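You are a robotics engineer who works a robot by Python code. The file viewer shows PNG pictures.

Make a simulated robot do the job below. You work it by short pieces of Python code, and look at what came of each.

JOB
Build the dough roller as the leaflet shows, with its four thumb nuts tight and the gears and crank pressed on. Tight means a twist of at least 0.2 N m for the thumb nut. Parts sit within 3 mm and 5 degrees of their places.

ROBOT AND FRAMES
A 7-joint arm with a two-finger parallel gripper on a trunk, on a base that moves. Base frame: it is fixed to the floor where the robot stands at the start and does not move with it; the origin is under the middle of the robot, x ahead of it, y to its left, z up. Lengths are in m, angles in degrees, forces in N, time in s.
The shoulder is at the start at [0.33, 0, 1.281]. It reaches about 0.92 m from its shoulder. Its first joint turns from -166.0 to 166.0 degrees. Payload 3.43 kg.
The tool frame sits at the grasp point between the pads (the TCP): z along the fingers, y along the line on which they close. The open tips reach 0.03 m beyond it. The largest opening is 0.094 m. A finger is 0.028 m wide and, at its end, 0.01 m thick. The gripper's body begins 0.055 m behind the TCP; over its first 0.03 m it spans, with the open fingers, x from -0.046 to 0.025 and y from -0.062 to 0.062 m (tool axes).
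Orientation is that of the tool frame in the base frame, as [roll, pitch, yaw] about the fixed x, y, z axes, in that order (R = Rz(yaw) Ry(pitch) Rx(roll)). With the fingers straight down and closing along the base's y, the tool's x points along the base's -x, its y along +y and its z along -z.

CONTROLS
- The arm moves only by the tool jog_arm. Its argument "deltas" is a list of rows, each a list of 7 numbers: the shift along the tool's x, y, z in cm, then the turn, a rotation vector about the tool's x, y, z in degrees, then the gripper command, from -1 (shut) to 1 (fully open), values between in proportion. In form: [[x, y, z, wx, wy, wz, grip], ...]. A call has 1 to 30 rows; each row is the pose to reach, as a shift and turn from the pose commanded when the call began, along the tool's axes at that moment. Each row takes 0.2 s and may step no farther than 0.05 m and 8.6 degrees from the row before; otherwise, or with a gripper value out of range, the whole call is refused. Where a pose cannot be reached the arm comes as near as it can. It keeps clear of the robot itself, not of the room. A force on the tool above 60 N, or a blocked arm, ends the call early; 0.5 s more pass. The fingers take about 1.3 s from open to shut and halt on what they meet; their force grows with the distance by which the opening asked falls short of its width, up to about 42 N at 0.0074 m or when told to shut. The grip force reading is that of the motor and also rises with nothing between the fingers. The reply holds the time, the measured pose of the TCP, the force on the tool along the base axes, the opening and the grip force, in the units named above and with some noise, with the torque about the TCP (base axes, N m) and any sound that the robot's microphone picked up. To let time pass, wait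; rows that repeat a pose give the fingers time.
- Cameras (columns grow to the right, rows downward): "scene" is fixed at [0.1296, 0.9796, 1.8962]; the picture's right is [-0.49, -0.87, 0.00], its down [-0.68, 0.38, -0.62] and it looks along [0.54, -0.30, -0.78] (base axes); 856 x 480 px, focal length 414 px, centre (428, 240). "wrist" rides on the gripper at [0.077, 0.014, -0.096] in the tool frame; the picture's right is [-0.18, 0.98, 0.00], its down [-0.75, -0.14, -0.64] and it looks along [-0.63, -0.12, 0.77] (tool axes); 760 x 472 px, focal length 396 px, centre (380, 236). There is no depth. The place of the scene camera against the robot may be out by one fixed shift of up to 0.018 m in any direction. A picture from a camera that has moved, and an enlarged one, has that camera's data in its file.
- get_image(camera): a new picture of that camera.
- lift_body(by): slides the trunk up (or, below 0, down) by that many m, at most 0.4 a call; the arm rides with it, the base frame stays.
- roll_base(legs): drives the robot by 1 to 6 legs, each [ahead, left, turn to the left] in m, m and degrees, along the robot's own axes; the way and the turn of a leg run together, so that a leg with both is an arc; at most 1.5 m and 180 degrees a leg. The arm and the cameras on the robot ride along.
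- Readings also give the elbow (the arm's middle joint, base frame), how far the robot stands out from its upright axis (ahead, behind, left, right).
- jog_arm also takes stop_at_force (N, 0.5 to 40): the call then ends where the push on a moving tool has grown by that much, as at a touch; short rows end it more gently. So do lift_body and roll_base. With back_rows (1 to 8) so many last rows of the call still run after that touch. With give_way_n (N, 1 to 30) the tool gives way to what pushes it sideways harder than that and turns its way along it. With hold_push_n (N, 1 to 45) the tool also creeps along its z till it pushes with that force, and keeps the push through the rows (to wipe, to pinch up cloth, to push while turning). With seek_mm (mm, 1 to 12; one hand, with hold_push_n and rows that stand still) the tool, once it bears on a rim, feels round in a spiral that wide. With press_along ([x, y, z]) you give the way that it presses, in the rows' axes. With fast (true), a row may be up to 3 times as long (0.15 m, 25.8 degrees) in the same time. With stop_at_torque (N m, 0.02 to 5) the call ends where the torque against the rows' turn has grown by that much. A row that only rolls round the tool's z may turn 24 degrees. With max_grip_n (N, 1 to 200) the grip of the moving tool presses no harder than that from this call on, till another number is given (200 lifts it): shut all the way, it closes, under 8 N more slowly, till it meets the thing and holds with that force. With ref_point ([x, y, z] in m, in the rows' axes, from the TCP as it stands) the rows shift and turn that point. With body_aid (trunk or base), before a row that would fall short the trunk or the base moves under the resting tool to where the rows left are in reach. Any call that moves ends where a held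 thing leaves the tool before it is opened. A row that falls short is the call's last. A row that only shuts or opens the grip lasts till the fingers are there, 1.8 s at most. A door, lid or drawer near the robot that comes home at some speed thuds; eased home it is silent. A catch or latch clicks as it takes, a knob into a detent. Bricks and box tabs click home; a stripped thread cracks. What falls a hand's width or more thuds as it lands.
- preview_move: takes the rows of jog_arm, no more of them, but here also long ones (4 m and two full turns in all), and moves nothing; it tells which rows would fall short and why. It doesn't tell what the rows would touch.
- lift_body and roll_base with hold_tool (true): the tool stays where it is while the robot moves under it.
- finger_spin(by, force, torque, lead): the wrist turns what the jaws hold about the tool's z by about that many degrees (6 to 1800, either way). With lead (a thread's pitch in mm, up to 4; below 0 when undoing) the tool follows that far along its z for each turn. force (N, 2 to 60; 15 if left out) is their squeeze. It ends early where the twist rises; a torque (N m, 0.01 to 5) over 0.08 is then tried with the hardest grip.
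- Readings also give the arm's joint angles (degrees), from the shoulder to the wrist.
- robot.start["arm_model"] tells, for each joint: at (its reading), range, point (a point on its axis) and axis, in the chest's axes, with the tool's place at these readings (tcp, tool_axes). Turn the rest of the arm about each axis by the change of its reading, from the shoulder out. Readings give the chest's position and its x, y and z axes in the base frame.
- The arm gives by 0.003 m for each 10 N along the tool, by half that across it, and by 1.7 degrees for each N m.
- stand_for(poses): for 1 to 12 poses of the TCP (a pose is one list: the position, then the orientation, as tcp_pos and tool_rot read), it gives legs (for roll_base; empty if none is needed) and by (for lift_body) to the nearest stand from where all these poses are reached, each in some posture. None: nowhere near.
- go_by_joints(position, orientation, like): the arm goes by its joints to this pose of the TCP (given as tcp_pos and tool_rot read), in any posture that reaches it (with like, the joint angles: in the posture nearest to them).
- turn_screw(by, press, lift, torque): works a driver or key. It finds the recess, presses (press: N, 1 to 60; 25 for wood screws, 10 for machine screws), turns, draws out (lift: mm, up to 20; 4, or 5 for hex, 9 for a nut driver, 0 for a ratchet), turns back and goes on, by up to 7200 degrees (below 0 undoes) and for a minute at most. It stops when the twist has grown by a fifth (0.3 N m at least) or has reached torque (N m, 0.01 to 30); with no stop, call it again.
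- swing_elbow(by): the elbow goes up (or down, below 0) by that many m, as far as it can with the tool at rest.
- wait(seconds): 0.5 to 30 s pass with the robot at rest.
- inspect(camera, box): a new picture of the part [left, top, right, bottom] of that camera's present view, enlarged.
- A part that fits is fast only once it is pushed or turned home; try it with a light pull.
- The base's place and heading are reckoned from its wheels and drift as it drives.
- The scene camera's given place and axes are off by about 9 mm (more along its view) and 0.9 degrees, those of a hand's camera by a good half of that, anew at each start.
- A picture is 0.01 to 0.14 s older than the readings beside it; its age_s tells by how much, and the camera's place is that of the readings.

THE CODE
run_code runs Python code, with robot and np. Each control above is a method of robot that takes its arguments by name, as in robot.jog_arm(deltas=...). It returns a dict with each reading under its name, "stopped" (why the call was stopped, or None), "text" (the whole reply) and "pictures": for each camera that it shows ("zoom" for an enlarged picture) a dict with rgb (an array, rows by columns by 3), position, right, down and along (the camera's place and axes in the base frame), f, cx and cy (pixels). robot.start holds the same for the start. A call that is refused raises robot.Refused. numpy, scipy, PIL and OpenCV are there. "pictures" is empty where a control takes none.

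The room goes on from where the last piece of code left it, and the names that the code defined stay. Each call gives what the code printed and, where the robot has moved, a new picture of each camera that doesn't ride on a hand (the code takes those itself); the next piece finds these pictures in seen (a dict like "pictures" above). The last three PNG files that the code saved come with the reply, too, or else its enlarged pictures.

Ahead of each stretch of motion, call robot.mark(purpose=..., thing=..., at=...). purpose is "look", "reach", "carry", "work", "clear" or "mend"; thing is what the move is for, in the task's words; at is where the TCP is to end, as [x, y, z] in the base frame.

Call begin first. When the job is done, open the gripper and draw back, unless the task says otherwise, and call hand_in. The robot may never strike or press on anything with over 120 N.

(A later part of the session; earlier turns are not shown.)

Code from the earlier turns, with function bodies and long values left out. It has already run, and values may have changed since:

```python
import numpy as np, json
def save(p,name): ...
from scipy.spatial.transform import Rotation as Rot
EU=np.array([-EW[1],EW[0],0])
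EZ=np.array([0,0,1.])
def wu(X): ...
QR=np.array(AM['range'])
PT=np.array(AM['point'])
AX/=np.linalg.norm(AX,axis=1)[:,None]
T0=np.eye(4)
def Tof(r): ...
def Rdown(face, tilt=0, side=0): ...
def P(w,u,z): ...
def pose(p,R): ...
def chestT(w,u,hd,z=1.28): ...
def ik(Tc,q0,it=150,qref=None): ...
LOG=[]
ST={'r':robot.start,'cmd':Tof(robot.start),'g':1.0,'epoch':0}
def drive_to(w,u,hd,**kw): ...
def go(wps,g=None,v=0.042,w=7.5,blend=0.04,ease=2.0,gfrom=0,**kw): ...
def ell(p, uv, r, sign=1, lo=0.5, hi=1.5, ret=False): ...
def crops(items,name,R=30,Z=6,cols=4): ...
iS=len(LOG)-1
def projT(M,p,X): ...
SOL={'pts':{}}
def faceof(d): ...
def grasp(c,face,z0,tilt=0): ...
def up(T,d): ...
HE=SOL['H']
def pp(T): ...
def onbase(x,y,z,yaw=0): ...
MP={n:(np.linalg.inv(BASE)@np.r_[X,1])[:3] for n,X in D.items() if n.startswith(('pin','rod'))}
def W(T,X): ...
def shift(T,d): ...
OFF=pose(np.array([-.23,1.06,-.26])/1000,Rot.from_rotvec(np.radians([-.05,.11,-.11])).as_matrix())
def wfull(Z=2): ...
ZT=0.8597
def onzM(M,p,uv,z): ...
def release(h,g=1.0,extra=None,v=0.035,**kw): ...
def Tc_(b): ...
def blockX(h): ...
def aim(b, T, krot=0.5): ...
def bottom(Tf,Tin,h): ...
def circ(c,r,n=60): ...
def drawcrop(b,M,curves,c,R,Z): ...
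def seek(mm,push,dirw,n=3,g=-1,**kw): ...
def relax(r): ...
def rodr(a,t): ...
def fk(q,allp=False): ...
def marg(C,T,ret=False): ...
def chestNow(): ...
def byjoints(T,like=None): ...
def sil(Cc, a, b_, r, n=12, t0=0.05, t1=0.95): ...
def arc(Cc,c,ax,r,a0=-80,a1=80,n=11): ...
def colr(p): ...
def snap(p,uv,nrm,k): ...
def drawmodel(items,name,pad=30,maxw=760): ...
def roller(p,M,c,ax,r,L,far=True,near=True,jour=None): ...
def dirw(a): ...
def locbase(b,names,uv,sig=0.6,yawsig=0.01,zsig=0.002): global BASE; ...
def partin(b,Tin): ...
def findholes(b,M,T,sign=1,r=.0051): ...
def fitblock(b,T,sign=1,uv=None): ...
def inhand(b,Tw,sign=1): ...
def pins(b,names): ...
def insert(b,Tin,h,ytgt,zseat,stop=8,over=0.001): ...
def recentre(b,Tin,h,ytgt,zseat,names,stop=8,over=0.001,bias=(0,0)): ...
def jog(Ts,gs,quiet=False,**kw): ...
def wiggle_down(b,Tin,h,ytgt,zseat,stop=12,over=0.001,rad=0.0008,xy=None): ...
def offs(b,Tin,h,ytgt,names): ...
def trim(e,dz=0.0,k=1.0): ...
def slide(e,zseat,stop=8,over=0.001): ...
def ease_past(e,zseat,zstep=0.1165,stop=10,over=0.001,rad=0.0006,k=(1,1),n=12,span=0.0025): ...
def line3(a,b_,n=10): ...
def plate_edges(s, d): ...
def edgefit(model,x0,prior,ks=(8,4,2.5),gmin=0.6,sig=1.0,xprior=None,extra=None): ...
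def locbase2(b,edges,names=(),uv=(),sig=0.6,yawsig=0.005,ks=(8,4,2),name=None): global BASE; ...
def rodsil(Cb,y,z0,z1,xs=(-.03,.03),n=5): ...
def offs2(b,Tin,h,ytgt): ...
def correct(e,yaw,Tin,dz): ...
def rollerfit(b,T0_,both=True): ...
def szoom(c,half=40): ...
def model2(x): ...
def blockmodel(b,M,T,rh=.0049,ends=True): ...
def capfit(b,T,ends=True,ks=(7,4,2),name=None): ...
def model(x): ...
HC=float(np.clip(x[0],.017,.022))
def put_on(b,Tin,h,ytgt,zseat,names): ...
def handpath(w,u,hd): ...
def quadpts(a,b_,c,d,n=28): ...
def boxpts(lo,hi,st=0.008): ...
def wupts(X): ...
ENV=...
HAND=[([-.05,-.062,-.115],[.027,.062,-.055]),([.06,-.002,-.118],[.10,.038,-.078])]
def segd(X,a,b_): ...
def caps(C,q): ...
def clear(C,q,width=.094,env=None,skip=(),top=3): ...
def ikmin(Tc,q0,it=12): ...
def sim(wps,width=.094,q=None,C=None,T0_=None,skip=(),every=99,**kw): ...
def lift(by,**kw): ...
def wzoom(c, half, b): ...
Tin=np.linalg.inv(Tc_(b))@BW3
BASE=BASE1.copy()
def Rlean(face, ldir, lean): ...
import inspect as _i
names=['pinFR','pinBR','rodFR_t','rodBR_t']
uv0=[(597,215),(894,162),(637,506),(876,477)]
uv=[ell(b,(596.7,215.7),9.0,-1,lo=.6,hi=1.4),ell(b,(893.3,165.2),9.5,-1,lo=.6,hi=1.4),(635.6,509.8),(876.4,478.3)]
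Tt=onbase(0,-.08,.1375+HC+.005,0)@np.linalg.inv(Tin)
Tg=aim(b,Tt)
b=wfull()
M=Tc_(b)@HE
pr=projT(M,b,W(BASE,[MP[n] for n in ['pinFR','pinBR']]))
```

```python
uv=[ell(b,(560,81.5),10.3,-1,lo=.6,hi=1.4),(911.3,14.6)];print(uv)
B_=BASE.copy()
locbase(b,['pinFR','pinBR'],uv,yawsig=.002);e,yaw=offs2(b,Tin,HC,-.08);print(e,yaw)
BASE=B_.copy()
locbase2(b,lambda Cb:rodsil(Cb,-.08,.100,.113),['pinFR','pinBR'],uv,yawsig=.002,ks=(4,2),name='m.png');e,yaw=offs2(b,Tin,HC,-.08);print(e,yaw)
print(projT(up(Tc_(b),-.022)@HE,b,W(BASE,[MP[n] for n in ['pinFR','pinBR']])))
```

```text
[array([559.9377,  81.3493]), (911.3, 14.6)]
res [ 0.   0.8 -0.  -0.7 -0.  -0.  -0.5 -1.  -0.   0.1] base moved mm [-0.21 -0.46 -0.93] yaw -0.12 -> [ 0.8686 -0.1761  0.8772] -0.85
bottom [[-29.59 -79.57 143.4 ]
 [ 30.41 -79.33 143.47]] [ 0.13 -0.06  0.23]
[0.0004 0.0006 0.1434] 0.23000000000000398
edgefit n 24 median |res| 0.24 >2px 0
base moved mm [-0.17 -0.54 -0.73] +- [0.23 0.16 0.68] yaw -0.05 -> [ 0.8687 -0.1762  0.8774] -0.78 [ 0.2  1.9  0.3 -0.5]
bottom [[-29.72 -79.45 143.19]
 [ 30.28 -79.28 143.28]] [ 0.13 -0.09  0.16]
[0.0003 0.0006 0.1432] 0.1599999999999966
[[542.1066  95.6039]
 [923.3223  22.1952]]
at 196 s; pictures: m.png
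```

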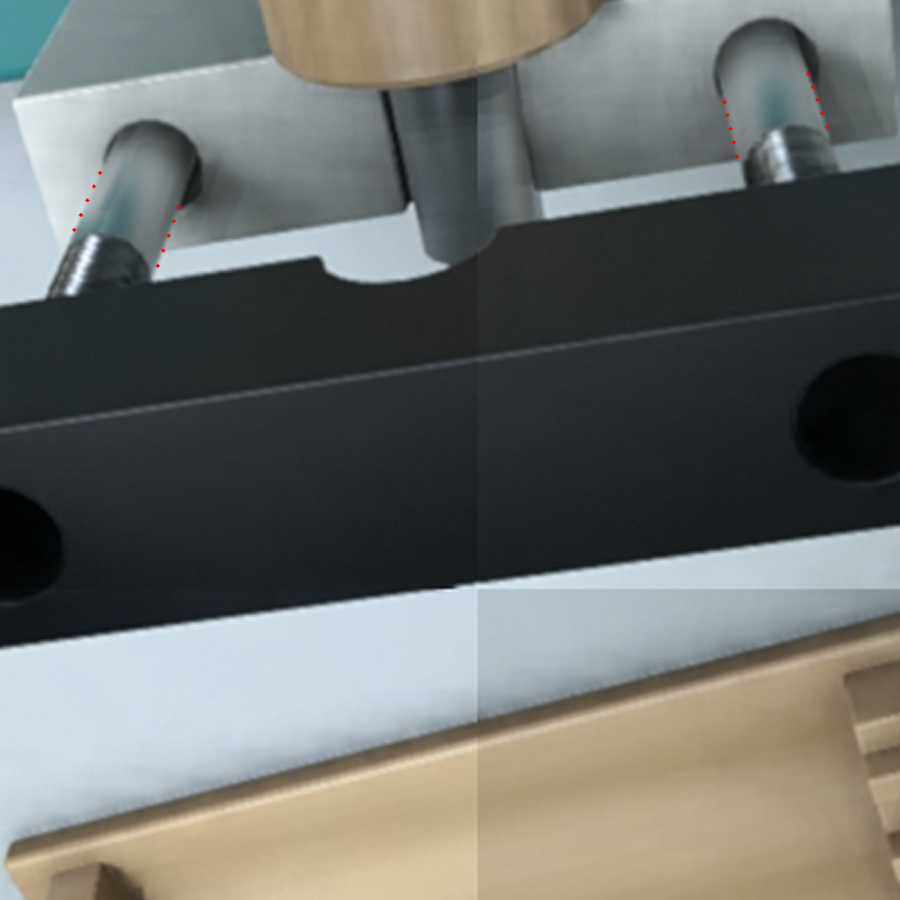

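```python
T2=correct(e,0,Tin,-0.0015)
r=go([T2,up(T2,-(e[2]-0.0015-0.1205))],v=0.005,w=2,ease=1,blend=0.001,stop_at_force=8)
b=wfull();uv=pins(b,['pinFR','pinBR']);print(uv)
locbase2(b,lambda Cb:rodsil(Cb,-.08,.098,.108),['pinFR','pinBR'],uv,yawsig=.002,ks=(4,2),name='m.png');e,yaw=offs2(b,Tin,HC,-.08);print(e,yaw)
crops([(b,u) for u in uv],'c.png')
```

```text
t=197.8 wu=[ 0.8644 -0.2583  1.0373] rot=[-180.0, -5.1, 107.0] F=[-0.1, 0.3, -0.2] M=[0.02, 0.01, -0.01] w=0.0825 gf=41.8
  q=[110.6, 82.3, -103.6, 73.6, 90.7, -78.0, 53.2] elbow=[ 0.67 -0.01  1.34] chestz=1.3928 
  off target mm [-2.2 -0.8  1.4] deg [ 0.07 -0.11  0.14]
pic 69 pic-cmd mm [-1.   0.3  1.3]
[array([541.6959,  92.4891]), array([921.9097,  21.2196])]
edgefit n 11 median |res| 0.28 >2px 1
base moved mm [-0.22 -0.25 -0.6 ] +- [0.22 0.19 0.93] yaw -0.0 -> [ 0.8685 -0.1764  0.8768] -0.78 [ 0.4  2.   3.3 -0.2]
bottom [[-29.79 -79.9  121.06]
 [ 30.2  -79.59 121.14]] [ 0.14 -0.07  0.3 ]
[0.0002 0.0003 0.1211] 0.29999999999999716
at 198 s; pictures: scene, m.png, c.png
```

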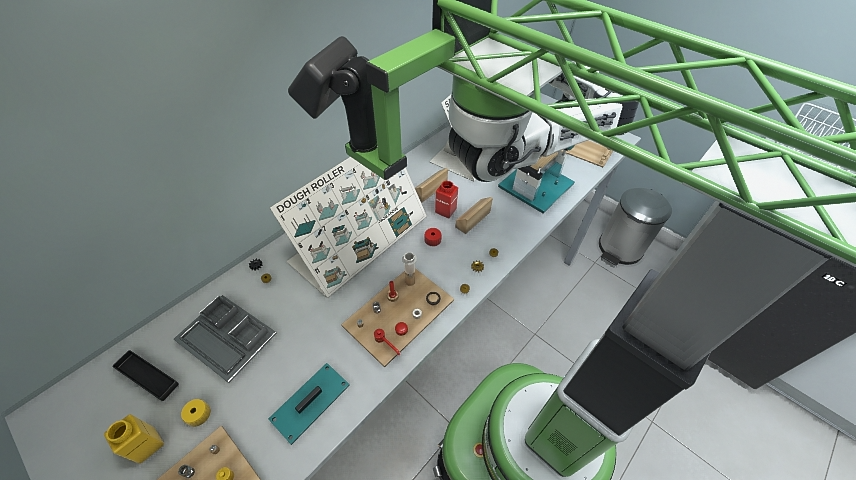

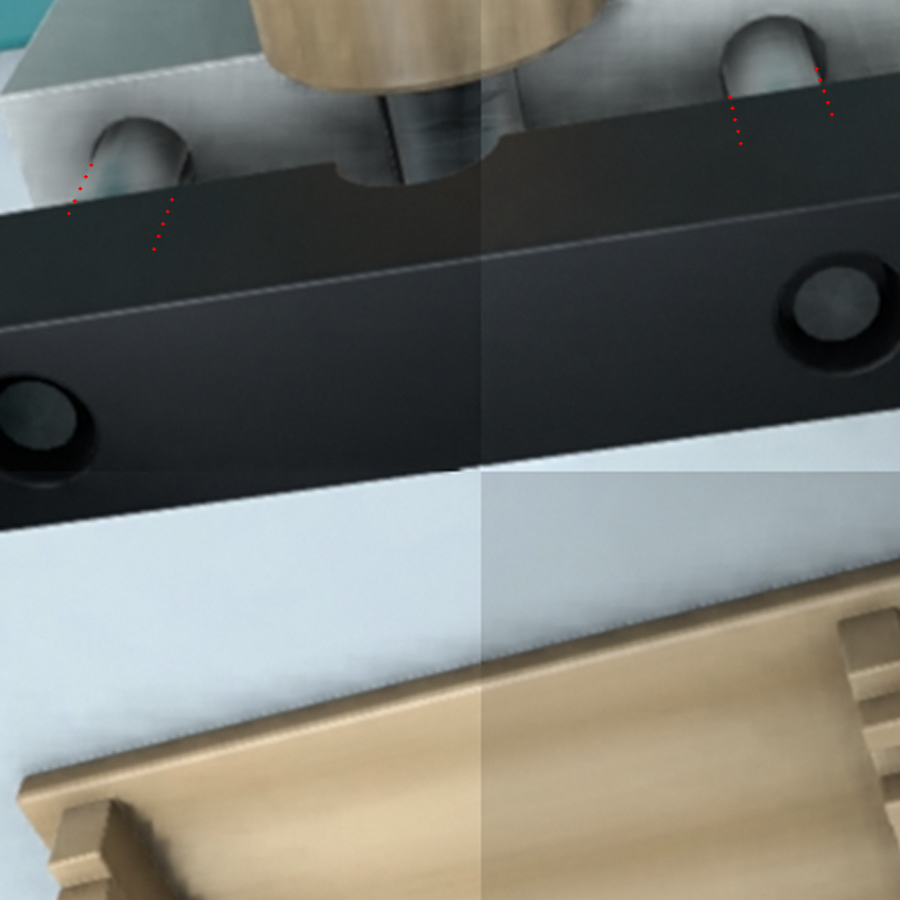

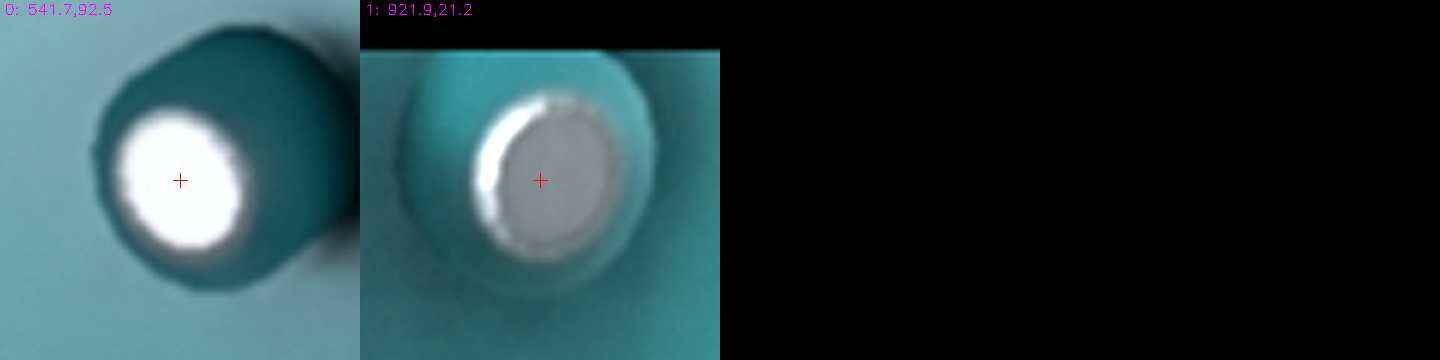

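```python
r=ease_past(e,.0932,zstep=0.1178,k=(1,1));b=wfull();print(pp(np.linalg.inv(BASE)@Tc_(b)@Tin));save(b,'b.png')
```

```text
t=202.1 wu=[ 0.8659 -0.2589  1.0111] rot=[180.0, -5.2, 107.1] F=[0.2, 1.9, 8.1] M=[0.06, 0.02, 0.0] w=0.0825 gf=42.5
  q=[109.6, 79.7, -104.2, 70.9, 88.8, -76.5, 52.1] elbow=[ 0.68 -0.01  1.32] chestz=1.393 
  off target mm [-0.4 -1.1  4.1] deg [ 0.16 -0.08  0.24]
pic 70 pic-cmd mm [-0.7  0.3  4.4]
(array([ -0.04, -80.09, 111.01]), array([ 0.  , -0.03,  0.26]))
at 202 s; pictures: scene, b.png
```

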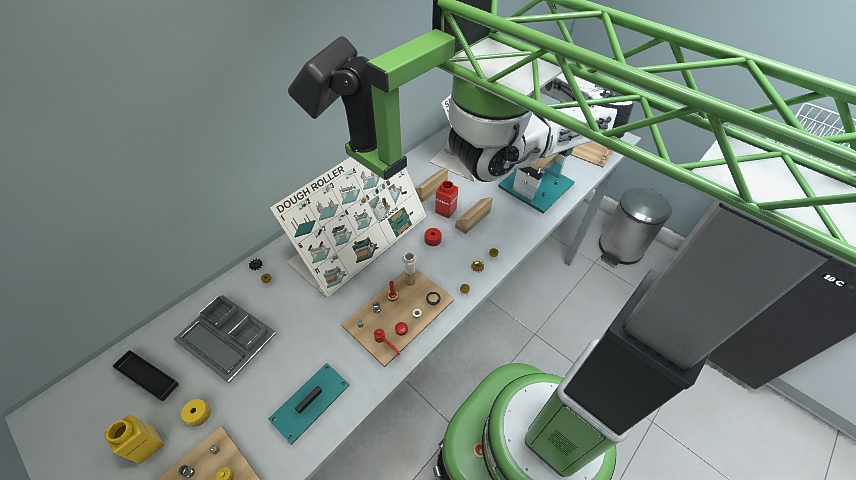

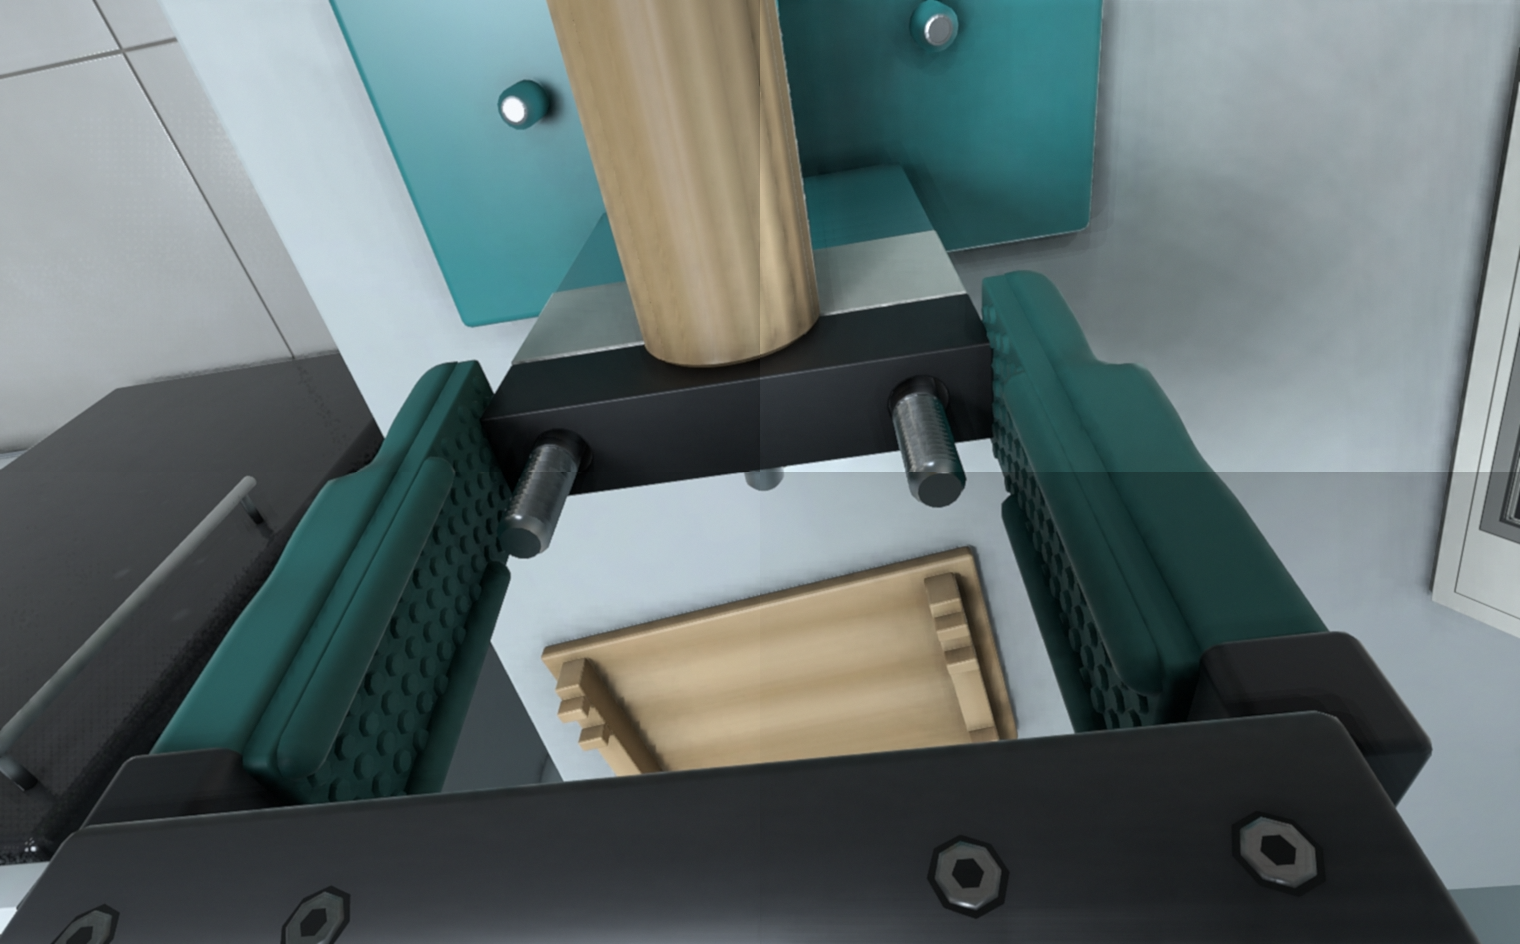

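```python
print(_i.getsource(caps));print(HAND);print(QR);print(PT,AX,T0)
print(ST['r']['text'])
p=szoom((310,403),45);save(p,'z.png');zP=p
for i,l in enumerate(LOG):
    print(i,wu(l['T'][:3,3]).round(2),round(faceof(-l['T'][:3,0])),end=' | ')
```

```text
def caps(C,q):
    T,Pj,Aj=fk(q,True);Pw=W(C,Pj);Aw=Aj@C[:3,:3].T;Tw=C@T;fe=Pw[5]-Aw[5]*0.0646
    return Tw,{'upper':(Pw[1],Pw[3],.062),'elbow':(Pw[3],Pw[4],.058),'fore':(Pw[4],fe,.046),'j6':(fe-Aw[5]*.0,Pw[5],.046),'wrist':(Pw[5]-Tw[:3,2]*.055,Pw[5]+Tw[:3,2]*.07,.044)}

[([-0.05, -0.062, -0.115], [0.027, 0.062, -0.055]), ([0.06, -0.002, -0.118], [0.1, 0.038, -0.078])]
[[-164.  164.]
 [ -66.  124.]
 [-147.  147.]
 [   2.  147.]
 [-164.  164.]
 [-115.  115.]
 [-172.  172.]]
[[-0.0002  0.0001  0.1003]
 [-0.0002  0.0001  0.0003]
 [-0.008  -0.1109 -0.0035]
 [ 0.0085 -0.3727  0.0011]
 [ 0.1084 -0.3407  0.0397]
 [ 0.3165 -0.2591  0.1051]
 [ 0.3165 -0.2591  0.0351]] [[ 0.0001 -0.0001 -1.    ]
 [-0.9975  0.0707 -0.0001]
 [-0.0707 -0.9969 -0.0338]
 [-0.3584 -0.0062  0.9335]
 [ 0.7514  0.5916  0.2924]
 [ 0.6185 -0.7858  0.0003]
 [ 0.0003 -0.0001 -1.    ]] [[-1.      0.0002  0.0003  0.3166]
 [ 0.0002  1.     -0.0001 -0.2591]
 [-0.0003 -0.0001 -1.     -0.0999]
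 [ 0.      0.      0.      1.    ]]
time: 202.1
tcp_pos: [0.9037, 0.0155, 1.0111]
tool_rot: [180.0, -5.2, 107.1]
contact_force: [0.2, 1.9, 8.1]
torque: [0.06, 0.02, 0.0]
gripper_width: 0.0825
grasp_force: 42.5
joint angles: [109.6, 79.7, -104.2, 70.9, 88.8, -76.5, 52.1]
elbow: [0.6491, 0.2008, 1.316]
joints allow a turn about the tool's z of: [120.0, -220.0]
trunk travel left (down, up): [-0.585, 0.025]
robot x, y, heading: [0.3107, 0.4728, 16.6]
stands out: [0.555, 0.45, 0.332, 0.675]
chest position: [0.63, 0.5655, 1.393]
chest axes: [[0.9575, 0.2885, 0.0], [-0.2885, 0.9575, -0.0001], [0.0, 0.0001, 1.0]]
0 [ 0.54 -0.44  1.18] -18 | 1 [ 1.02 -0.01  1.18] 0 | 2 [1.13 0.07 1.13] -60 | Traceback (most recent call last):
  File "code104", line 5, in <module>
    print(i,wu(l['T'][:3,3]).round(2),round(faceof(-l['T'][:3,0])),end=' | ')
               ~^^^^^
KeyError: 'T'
at 202 s; pictures: z.png
```

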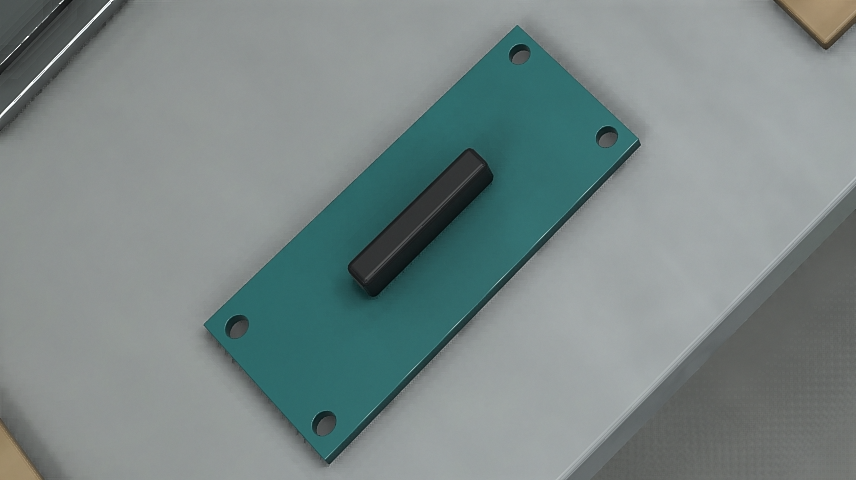

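```python
Ms=SOL['Ms'][iS]
print(zP['f'],zP['cx'],zP['cy'])
H=[(519.5,54),(607,136),(236.5,326),(324,423)]
Xh=np.array([wu(onzM(Ms,zP,h,ZT+.005)) for h in H]);print(Xh,Xh.mean(0))
for hh in(.015,.02,.025,.03):
    Xb=np.array([wu(onzM(Ms,zP,h,ZT+hh)) for h in [(470,148),(487,164),(348,268),(364,286)]]);print(hh,Xb.mean(0),np.linalg.norm(Xb[0]-Xb[1]),np.linalg.norm(Xb[0]-Xb[2]))
Xd=P(1.295,.255,.87)
for i,l in enumerate(LOG):
    if 'T' in l:
        M=l['T']@HE;uv=projT(M,l,Xd);d=(Xd-M[:3,3])@M[:3,2]
        if d>0 and 0<uv[0]<l['rgb'].shape[1] and 0<uv[1]<l['rgb'].shape[0]: print(i,wu(l['T'][:3,3]).round(2),round(faceof(-l['T'][:3,0])),uv.round(),d.round(2))
```

```text
2210.7 1057.3 -629.3
[[0.8926 0.7461 0.8647]
 [0.8325 0.7436 0.8647]
 [0.8869 0.9066 0.8647]
 [0.8265 0.9044 0.8647]] [0.8596 0.8252 0.8647]
0.015 [0.8629 0.8248 0.8747] 0.011413698757969201 0.06902568778452589
0.02 [0.8607 0.8251 0.8797] 0.011356655894371433 0.06868071434720967
0.025 [0.8586 0.8254 0.8847] 0.011299613030773622 0.06833574090989371
0.03 [0.8565 0.8257 0.8897] 0.011242570167176185 0.06799076747257728
1 [ 1.02 -0.01  1.18] 0 [1256.  439.] 0.5
30 [ 0.88 -0.33  1.09] 112 [ 27. 857.] 0.57
33 [ 0.88 -0.18  1.07] 90 [293. 894.] 0.57
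57 [ 0.88 -0.18  1.07] 90 [283. 927.] 0.56
at 202 s; pictures: none, as the robot has not moved
```

```python
for i in (1,2,3,4):
    l=LOG[i]
    if 'T' in l:
        M=l['T']@HE;print(i,l['rgb'].shape,wu(M[:3,3]),projT(M,l,Xd))
    else: print(i,l.keys(),l['rgb'].shape)
save(LOG[1],'b.png');save(LOG[2],'c.png')
```

```text
1 (944, 1520, 3) [0.9405 0.0037 1.2666] [1256.4873  438.564 ]
2 (944, 1520, 3) [1.108  0.1454 1.2147] [1481.4827 -370.3063]
3 dict_keys(['position', 'right', 'down', 'along', 'f', 'cx', 'cy', 'age_s', 'rgb', 'gray', 'col']) (2640, 3960, 3)
4 (944, 1520, 3) [1.2591 0.1343 1.0726] [ 1123.1628 -1789.9431]
at 202 s; pictures: b.png, c.png
```

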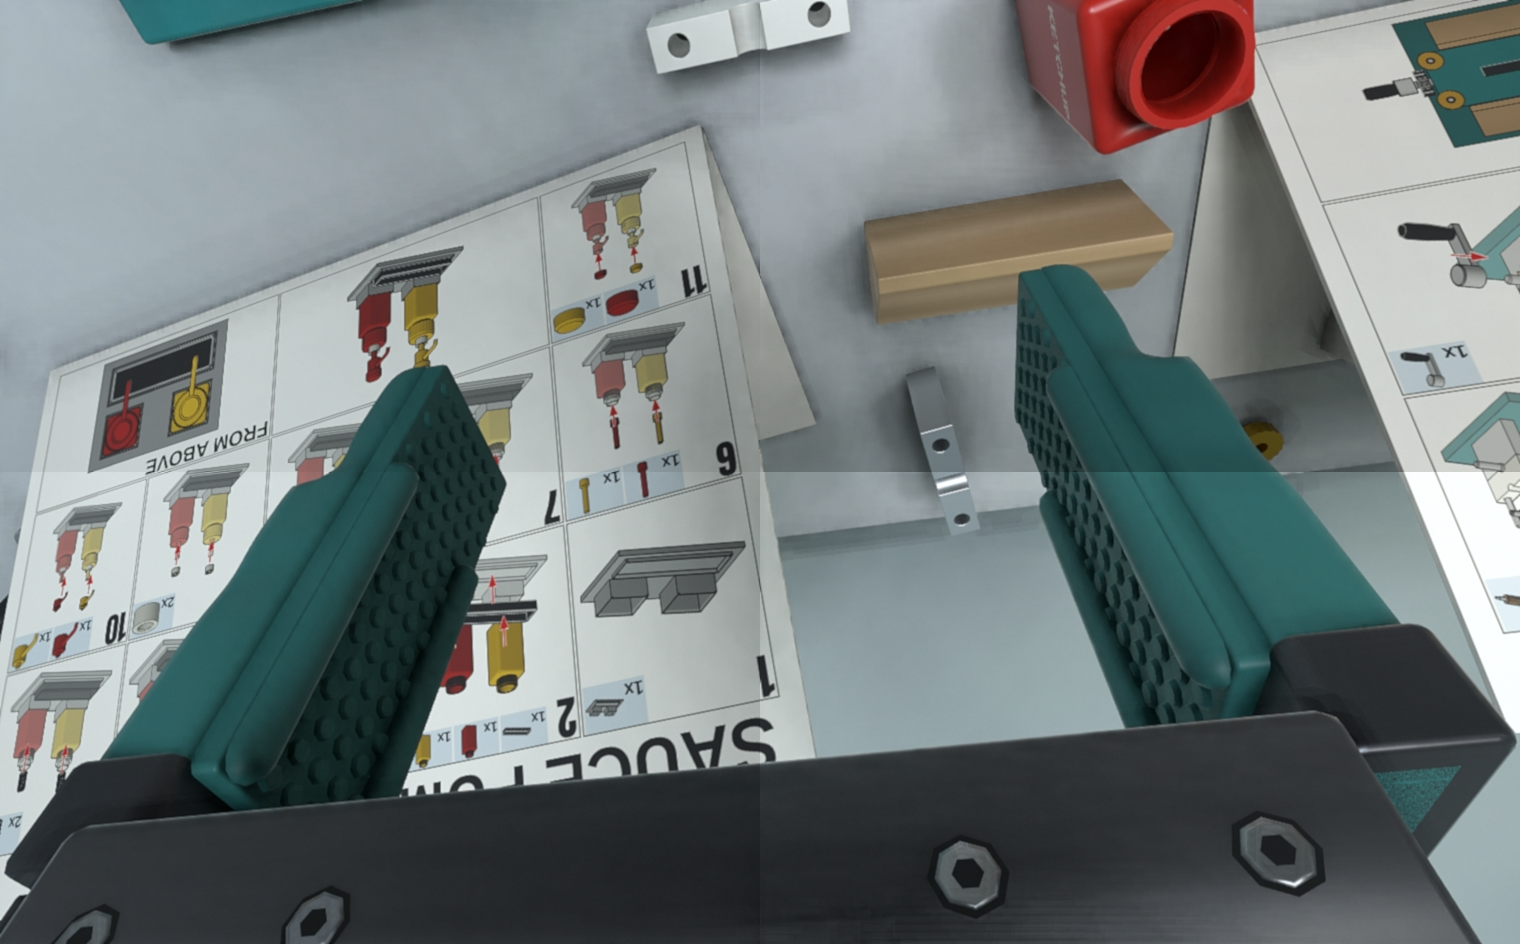

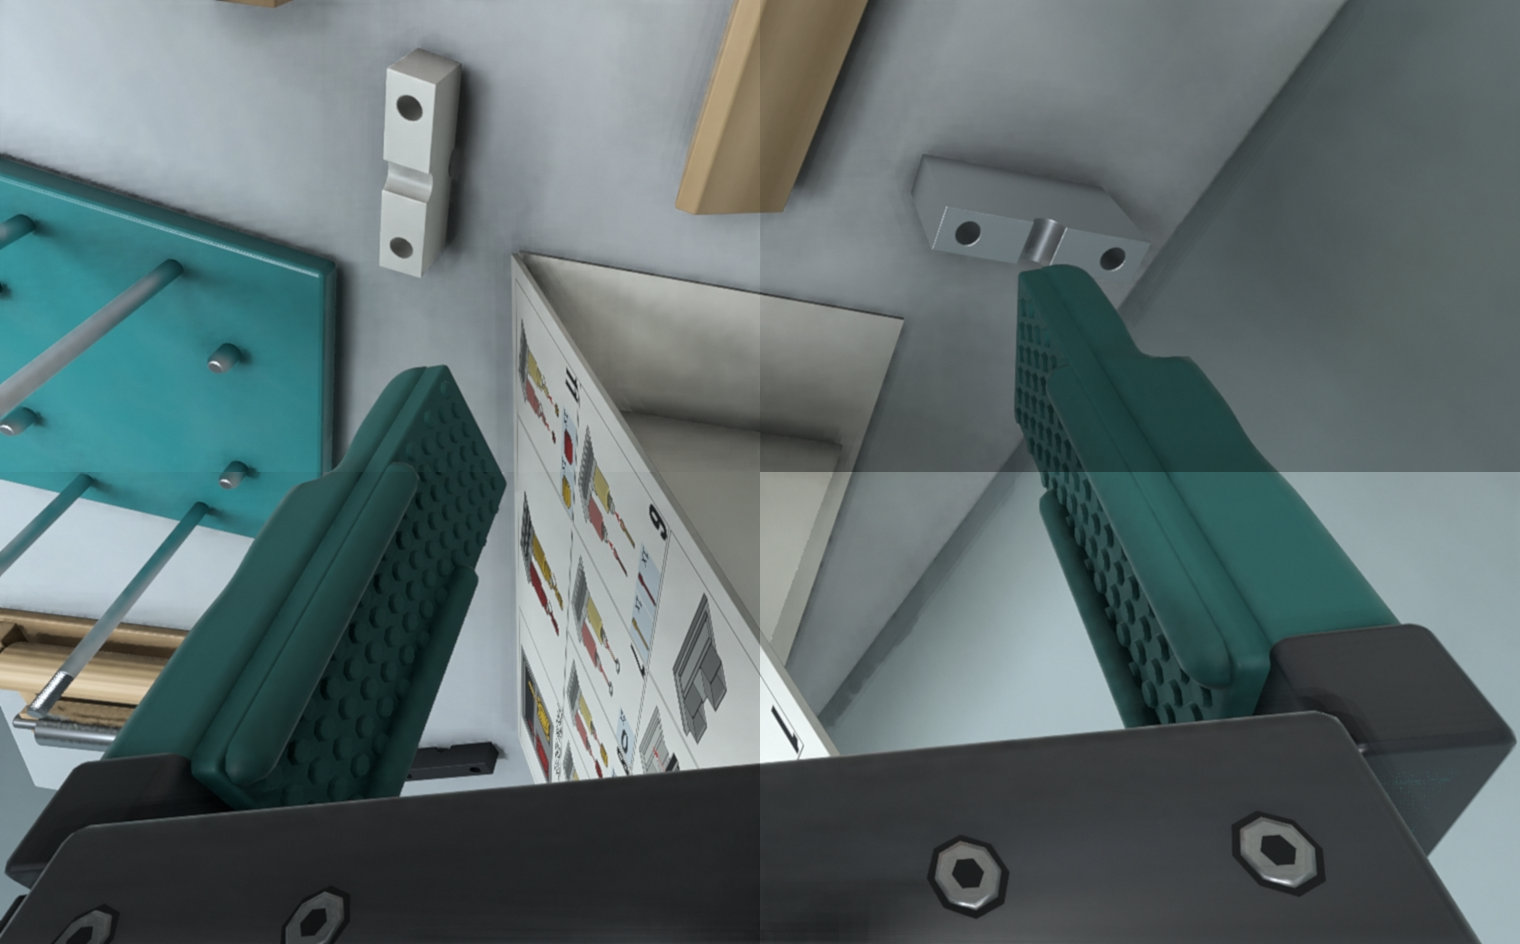

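```python
import time
Cn=chestNow();print(wu(Cn[:3,3]),faceof(Cn[:3,0]))
def swivel(C,T,q0,n=12,step=.12):
    # family of postures through q0 reaching T
    Tc=np.linalg.inv(C)@T;q,e,_=ik(Tc,q0,60)
    if e>.002: return []
    out=[q]
    for sg in(1,-1):
        qq=q.copy();prev=None
        for i in range(n):
            Tt_,Pj,Aj=fk(qq,True);J=np.vstack([np.cross(Aj,Tt_[:3,3]-Pj).T,0.3*Aj.T]);nv=np.linalg.svd(J)[2][-1]
            nv=nv*(sg*np.sign(nv[2]) if prev is None else np.sign(nv@prev));prev=nv
            qq,e=ikmin(Tc,qq+np.degrees(nv*step),4)
            if e>.001: break
            out.append(qq)
    return out
def jm(q): return np.r_[q-QR[:,0],QR[:,1]-q].min()
def nutgrasp(c,face,tilt,ztip=0.0035):
    # lowest pad corner ztip above the table, the nut's axis through the pad
    R=Rdown(face,tilt);th=np.radians(abs(tilt));f=dirw(face)*np.sign(tilt)
    tip=np.r_[c[:2],ZT+ztip+0.014*np.sin(th)]+f*min(0.007,0.014*np.sin(th))
    return pose(tip-R[:,2]*.03,R)
nD=P(1.295,.255,.875)
t0=time.time()
for name,C in [('L2',Cn),('M',chestT(.73,.0,0,1.39)),('M2',chestT(.62,.08,0,1.36))]:
    res=[]
    for face in(0,20,40,60,80):
        for tilt in(8,16,25,35):
            T=nutgrasp(nD,face,tilt);best=None
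            for q in swivel(C,T,[50,80,-90,80,85,-70,-face+20],8,.2):
                if jm(q)<3: continue
                c=clear(C,q,.05,top=1)[0]
                if best is None or c[0]>best[0][0]: best=(c,q.round(0))
            if best: res.append((best[0][0],face,tilt,best))
    res.sort(key=lambda x:-x[0]);print(name,time.time()-t0)
    for x in res[:8]: print('  ',x)
```

```text
[0.7717 0.3481 1.393 ] -0.8628731482527384
L2 2.0187673568725586
   (-0.018, 80, 35, ((-0.018, 'body', 'wall'), array([ 60.,  56., -95.,  77.,  90., -64., -70.])))
   (-0.021, 80, 25, ((-0.021, 'body', 'wall'), array([  45.,   83., -131.,   80.,  121.,  -34.,  -67.])))
   (-0.023, 80, 16, ((-0.023, 'body', 'wall'), array([  41.,   87., -136.,   85.,  109.,  -32.,  -51.])))
   (-0.025, 80, 8, ((-0.025, 'body', 'wall'), array([  37.,   89., -140.,   87.,  100.,  -33.,  -38.])))
   (-0.028, 40, 35, ((-0.028, 'j6', 'leafD'), array([  58.,   79., -141.,   93.,   34.,   -9.,   42.])))
   (-0.034, 60, 35, ((-0.034, 'fore', 'leafD'), array([  50.,   84., -135.,   86.,  130.,  -17.,  -60.])))
   (-0.037, 60, 8, ((-0.037, 'fore', 'leafD'), array([  38.,   89., -142.,   90.,   91.,  -30.,  -10.])))
   (-0.041, 0, 16, ((-0.041, 'j6', 'leafD'), array([  44.,   86., -143.,   98.,   48.,  -33.,   84.])))
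M 4.1546714305877686
   (-0.01, 60, 35, ((-0.01, 'body', 'wall'), array([  24.,   64., -116.,   82.,   52.,  -29.,   20.])))
   (-0.014, 40, 35, ((-0.014, 'j6', 'leafD'), array([  20.,   69., -127.,   84.,   26.,  -31.,   71.])))
   (-0.018, 60, 25, ((-0.018, 'body', 'wall'), array([   6.,   85., -144.,   80.,   68.,  -14.,   39.])))
   (-0.018, 80, 35, ((-0.018, 'body', 'wall'), array([ 22.,  54., -92.,  74.,  74., -48., -33.])))
   (-0.021, 80, 25, ((-0.021, 'fore', 'leafD'), array([  17.,   62., -101.,   73.,   75.,  -49.,  -23.])))
   (-0.029, 40, 25, ((-0.029, 'wrist', 'leafD'), array([   9.,   81., -137.,   82.,   48.,  -27.,   70.])))
   (-0.031, 80, 8, ((-0.031, 'fore', 'leafD'), array([  -7.,   85., -141.,   63.,  119.,  -36.,  -22.])))
   (-0.032, 80, 16, ((-0.032, 'fore', 'leafD'), array([  -4.,   87., -143.,   67.,  125.,  -26.,  -28.])))
M2 5.629682540893555
   (-0.016, 80, 35, ((-0.016, 'body', 'wall'), array([  3.,  62., -64.,  26.,  89., -60., -72.])))
   (-0.018, 40, 35, ((-0.018, 'j6', 'leafD'), array([  14.,   81., -140.,   68.,   54.,   -9.,   59.])))
   (-0.037, 60, 35, ((-0.037, 'fore', 'leafD'), array([ 19.,  56., -80.,  58.,  72., -48., -28.])))
   (-0.041, 0, 8, ((-0.041, 'fore', 'leafD'), array([ -10.,   71., -112.,   23.,   98.,  -58.,   36.])))
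   (-0.041, 20, 8, ((-0.041, 'fore', 'leafD'), array([ -9.,  66., -80.,  22.,  69., -63.,  12.])))
   (-0.041, 20, 16, ((-0.041, 'fore', 'leafD'), array([  -1.,   83., -139.,   54.,  106.,  -34.,   36.])))
   (-0.041, 40, 16, ((-0.041, 'fore', 'leafD'), array([   6.,   75., -116.,   51.,   92.,  -45.,    8.])))
   (-0.041, 60, 16, ((-0.041, 'fore', 'leafD'), array([ -6.,  56., -39.,  33.,  42., -70., -36.])))
at 202 s; pictures: none, as the robot has not moved
```

```python
def fam(C,T,seeds=None):
    out=[]
    for q7 in(-120,0,120):
        for s in([50,80,-100,80,85,-70],[30,70,-110,80,-90,60]):
            out+=swivel(C,T,s+[q7],7,.25)
    return out
ENVs={k:v[(np.linalg.norm(v[:,:2]-nD[:2],axis=1)<.5)] for k,v in ENV.items() if k in('leafD','strutD','leafS','ketchup','rampB')}
t0=time.time()
for name,C in [('L2',Cn),('L2low',up(Cn,-.1))]:
    res=[]
    for hd in(40,50,60,70):
        for tilt in(35,45,55):
            T=nutgrasp(nD,hd+180,-tilt);best=None
            for q in fam(C,T):
                if jm(q)<3: continue
                c=clear(C,q,.05,env=ENVs,top=3)
                if best is None or sum(x[0] for x in c)+3*c[0][0]>best[2]: best=(c,q.round(0),sum(x[0] for x in c)+3*c[0][0])
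            if best: res.append((best[0][0][0],hd,tilt,best[:2]))
    res.sort(key=lambda x:-x[0]);print(name,time.time()-t0)
    for x in res[:8]: print('  ',x)
```

```text
L2 3.2732133865356445
   (0.005, 40, 55, ([(0.005, 'finger', 'wall'), (0.013, 'wrist', 'leafD'), (0.013, 'body', 'strutD')], array([  56.,   78., -137.,   74., -140.,  -19.,   38.])))
   (0.002, 50, 55, ([(0.002, 'finger', 'wall'), (0.018, 'body', 'rampB'), (0.02, 'finger', 'strutD')], array([  63.,   72., -124.,   80.,  158.,  -19.,   83.])))
   (0.001, 40, 45, ([(0.001, 'wrist', 'leafD'), (0.001, 'j6', 'leafD'), (0.004, 'finger', 'wall')], array([  66.,   71., -137.,   84.,   -5.,    3., -111.])))
   (0.001, 50, 45, ([(0.001, 'finger', 'wall'), (0.013, 'cam', 'wall'), (0.016, 'body', 'strutD')], array([  72.,   55., -110.,   68.,  -67.,   36.,  -77.])))
   (-0.0, 60, 55, ([(-0.0, 'finger', 'wall'), (0.01, 'body', 'rampB'), (0.013, 'body', 'wall')], array([  72.,   52., -100.,   79.,  108.,  -46.,  106.])))
   (-0.001, 60, 45, ([(-0.001, 'finger', 'wall'), (0.006, 'body', 'wall'), (0.009, 'cam', 'wall')], array([  68.,   51., -101.,   61.,  -70.,   49.,  -87.])))
   (-0.001, 70, 55, ([(-0.001, 'finger', 'wall'), (0.001, 'body', 'wall'), (0.016, 'cam', 'wall')], array([ 65.,  53., -93.,  70., 113., -57.,  94.])))
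   (-0.003, 50, 35, ([(-0.003, 'cam', 'wall'), (-0.0, 'finger', 'wall'), (0.007, 'j6', 'leafD')], array([  68.,   56., -105.,   69.,  -86.,   43.,  -59.])))
L2low 6.597498893737793
   (0.005, 40, 55, ([(0.005, 'finger', 'wall'), (0.013, 'wrist', 'leafD'), (0.013, 'body', 'strutD')], array([  60.,   91., -134.,   90., -137.,  -13.,   41.])))
   (0.002, 50, 55, ([(0.002, 'finger', 'wall'), (0.018, 'body', 'rampB'), (0.02, 'finger', 'strutD')], array([  54.,   94., -140.,   84., -144.,  -25.,   48.])))
   (0.001, 40, 45, ([(0.001, 'wrist', 'leafD'), (0.001, 'j6', 'leafD'), (0.004, 'finger', 'wall')], array([  67.,   85., -137.,  101.,    6.,   -2., -112.])))
   (0.001, 50, 45, ([(0.001, 'finger', 'wall'), (0.013, 'cam', 'wall'), (0.016, 'body', 'strutD')], array([  76.,   61., -103.,   82.,  -79.,   43.,  -59.])))
   (-0.0, 60, 55, ([(-0.0, 'finger', 'wall'), (0.01, 'body', 'rampB'), (0.013, 'body', 'wall')], array([  76.,   64., -103.,   96.,  108.,  -42.,  120.])))
   (-0.001, 60, 45, ([(-0.001, 'finger', 'wall'), (0.006, 'body', 'wall'), (0.009, 'cam', 'wall')], array([  73.,   61., -101.,   76.,  -72.,   51.,  -73.])))
   (-0.001, 70, 55, ([(-0.001, 'finger', 'wall'), (0.001, 'body', 'wall'), (0.016, 'cam', 'wall')], array([ 71.,  62., -97.,  88., 114., -55., 108.])))
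   (-0.003, 50, 35, ([(-0.003, 'cam', 'wall'), (-0.0, 'finger', 'wall'), (0.007, 'j6', 'leafD')], array([  70.,   67., -104.,   83.,  -87.,   47.,  -46.])))
at 202 s; pictures: none, as the robot has not moved
```

```python
Bc=BASE[:3,3]
tg={'pick':grasp(P(.8596,.8252,.869),2,.03,-8),'place':grasp(Bc+EZ*.122,0,.03,-8),'placeUp':grasp(Bc+EZ*.19,0,.03,-8),
    'mid':grasp(P(.87,.33,1.06),0,.03,-8),
    'nA':grasp(P(.802,.171,.863),-30,.03),'nB':grasp(P(.785,.332,.863),0,.03),'nBup':grasp(P(.785,.332,1.04),0,.03),
    'rFL':grasp(W(BASE,[-.03,.08,.125]),-30,.03),'rBL':grasp(W(BASE,[.03,.08,.125]),-30,.03),'rFR':grasp(W(BASE,[-.03,-.08,.125]),-30,.03)}
print(list(tg))
for ws,us,hd in[(.45,.33,0),(.5,.33,0),(.55,.33,0),(.5,.25,-10)]:
    for z in(1.25,1.32,1.39):
        C=chestT(ws,us,hd,z);print(ws,us,hd,z,[marg(C,T) for T in tg.values()])
def pl(T):
    Tr=T@np.linalg.inv(OFF);return [*map(float,Tr[:3,3]),*map(float,Rot.from_matrix(Tr[:3,:3]).as_euler('xyz',degrees=True))]
r=robot.stand_for(poses=[pl(T) for k,T in tg.items() if k!='rFR']);print(r['text'])
```

```text
['pick', 'place', 'placeUp', 'mid', 'nA', 'nB', 'nBup', 'rFL', 'rBL', 'rFR']
0.45 0.33 0 1.25 [32, 21, 16, 22, 15, 6, -99, 26, 26, 21]
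0.45 0.33 0 1.32 [23, 25, 21, 22, 22, 14, 0, 31, 31, 17]
0.45 0.33 0 1.39 [-99, 25, 26, 24, 27, 20, 3, 37, 37, 7]
0.5 0.33 0 1.25 [32, 21, 17, 13, 7, -99, -99, 26, 26, 26]
0.5 0.33 0 1.32 [37, 26, 21, 12, 15, 7, -99, 32, 31, 31]
0.5 0.33 0 1.39 [26, 32, 26, 14, 21, 12, -99, 38, 37, 27]
0.55 0.33 0 1.25 [32, 22, 18, 3, 1, -99, -99, 27, 26, 26]
0.55 0.33 0 1.32 [37, 26, 22, 2, 9, 1, -99, 32, 32, 32]
0.55 0.33 0 1.39 [40, 32, 26, 5, 13, 3, -99, 38, 37, 38]
0.5 0.25 -10 1.25 [11, 22, 19, 14, 3, 0, -99, 27, 26, 26]
0.5 0.25 -10 1.32 [-99, 26, 22, 13, 11, 9, -99, 30, 31, 31]
0.5 0.25 -10 1.39 [-99, 31, 26, 16, 17, 15, -99, 34, 36, 37]
legs: [[-0.225, -0.075, 0.0]]
by: -0.1
at 202 s; pictures: scene
```

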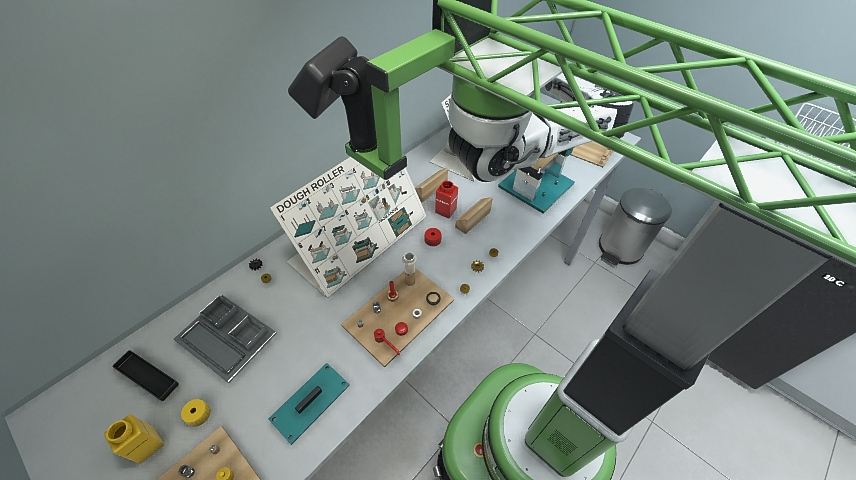

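```python
T1=up(ST['cmd'],.075);T2=pose(P(.875,-.05,1.10),Rdown(-50,-6))
sim([T1,T2],blend=.03)
robot.mark(purpose='clear',thing='second black cap',at=[float(v) for v in T2[:3,3]])
r=release(.075,1.0,extra=[T2],blend=.03)
bq=wfull()
print(ST['r']['stands out'])
save(bq,'b.png')
```

```text
rows 9 worst (0.15, 'finger', 'rampA', 8) end q [ 127.   90. -105.  127.   85.  -81.   49.] elbow [0.57 0.03 1.39] [(0.15, 'finger', 'rampA'), (0.152, 'finger', 'ketchup'), (0.198, 'finger', 'rampA')]
t=205.6 wu=[ 0.8738 -0.0487  1.1012] rot=[180.0, -6.0, 147.6] F=[0.2, 0.3, -1.1] M=[-0.01, 0.01, 0.01] w=0.0939 gf=0.1
  q=[128.2, 88.8, -104.5, 127.9, 84.6, -83.2, 49.2] elbow=[0.57 0.04 1.38] chestz=1.3945 
  off target mm [-0.2  1.7  1.4] deg [0.11 0.06 0.07]
pic 71 pic-cmd mm [1.3 1.5 0.6]
[0.555, 0.45, 0.332, 0.453]
at 206 s; pictures: scene, b.png
```

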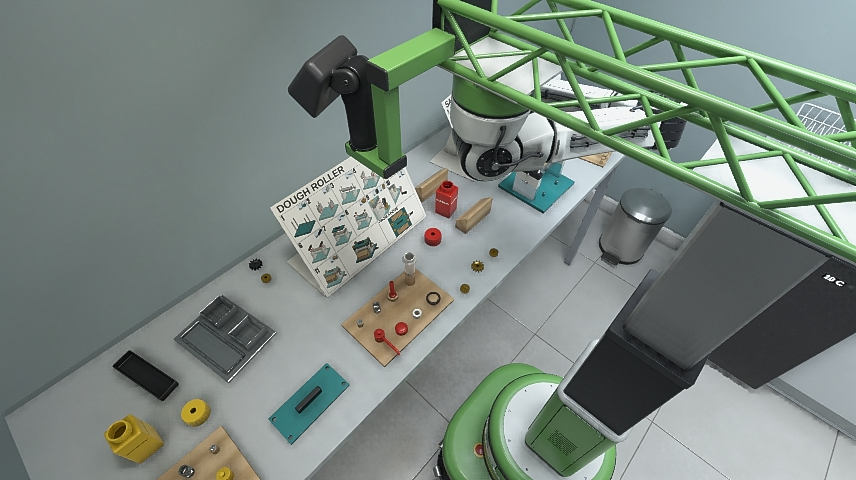

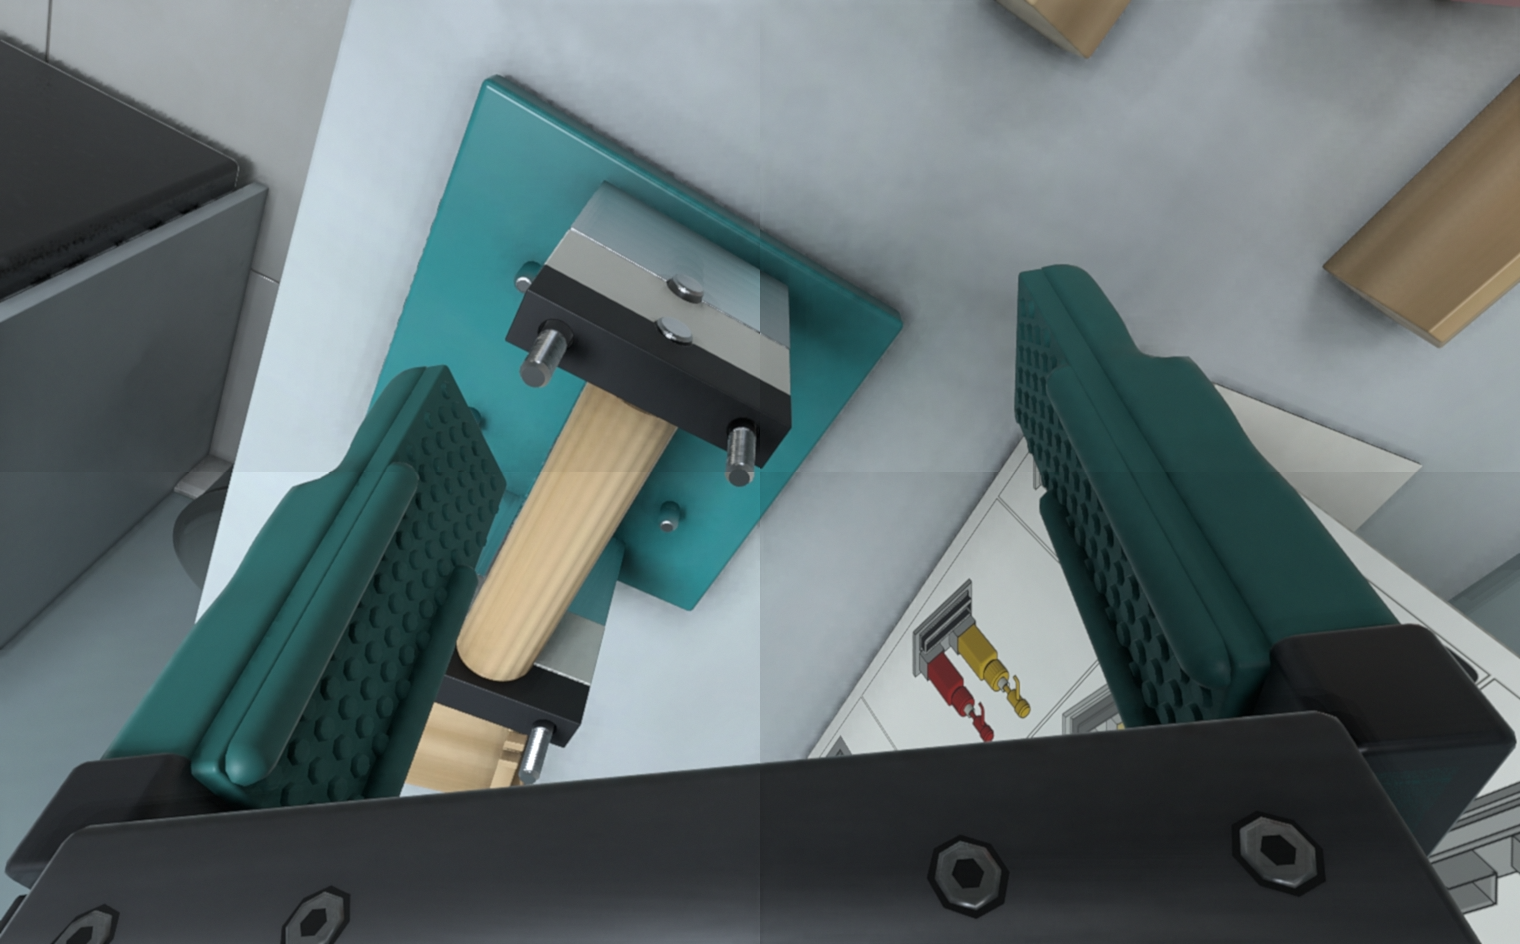

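```python
BASE3=BASE.copy()
robot.mark(purpose='reach',thing='top plate',at=[float(v) for v in P(.86,.825,.90)])
c0=ST['cmd'].copy()
r=drive_to(.153,.345,0,hold_tool=True)
print(pp(np.linalg.inv(c0)@Tof(ST['r'])@OFF))
ST['cmd']=Tof(ST['r'])@OFF
b=wfull();save(b,'b.png')
M=Tc_(b)@HE;nm=['pinBR','rodFL_t','rodBL_t','rodBR_t','pinFL'];pr=projT(M,b,W(BASE,[MP[n] for n in nm]));crops([(b,u) for u in pr],'c.png',R=40,Z=4)
```

```text
t=212.0 wu=[ 0.8669 -0.048   1.1003] rot=[-179.9, -6.1, 147.3] F=[0.3, -0.3, 0.7] M=[-0.03, 0.02, 0.03] w=0.0939 gf=0.0
  q=[85.8, 86.8, -98.9, 95.6, 91.3, -84.6, 60.0] elbow=[ 0.55 -0.02  1.36] chestz=1.3867 
stand [0.1502 0.3456 0.    ] -0.13071533269958024 [0.779, 0.45, 0.326, 0.452]
(array([ 6.5 , -3.89,  0.15]), array([0.02, 0.21, 0.22]))
pic 72 pic-cmd mm [-0.1 -0.8 -0.2]
at 212 s; pictures: scene, b.png, c.png
```

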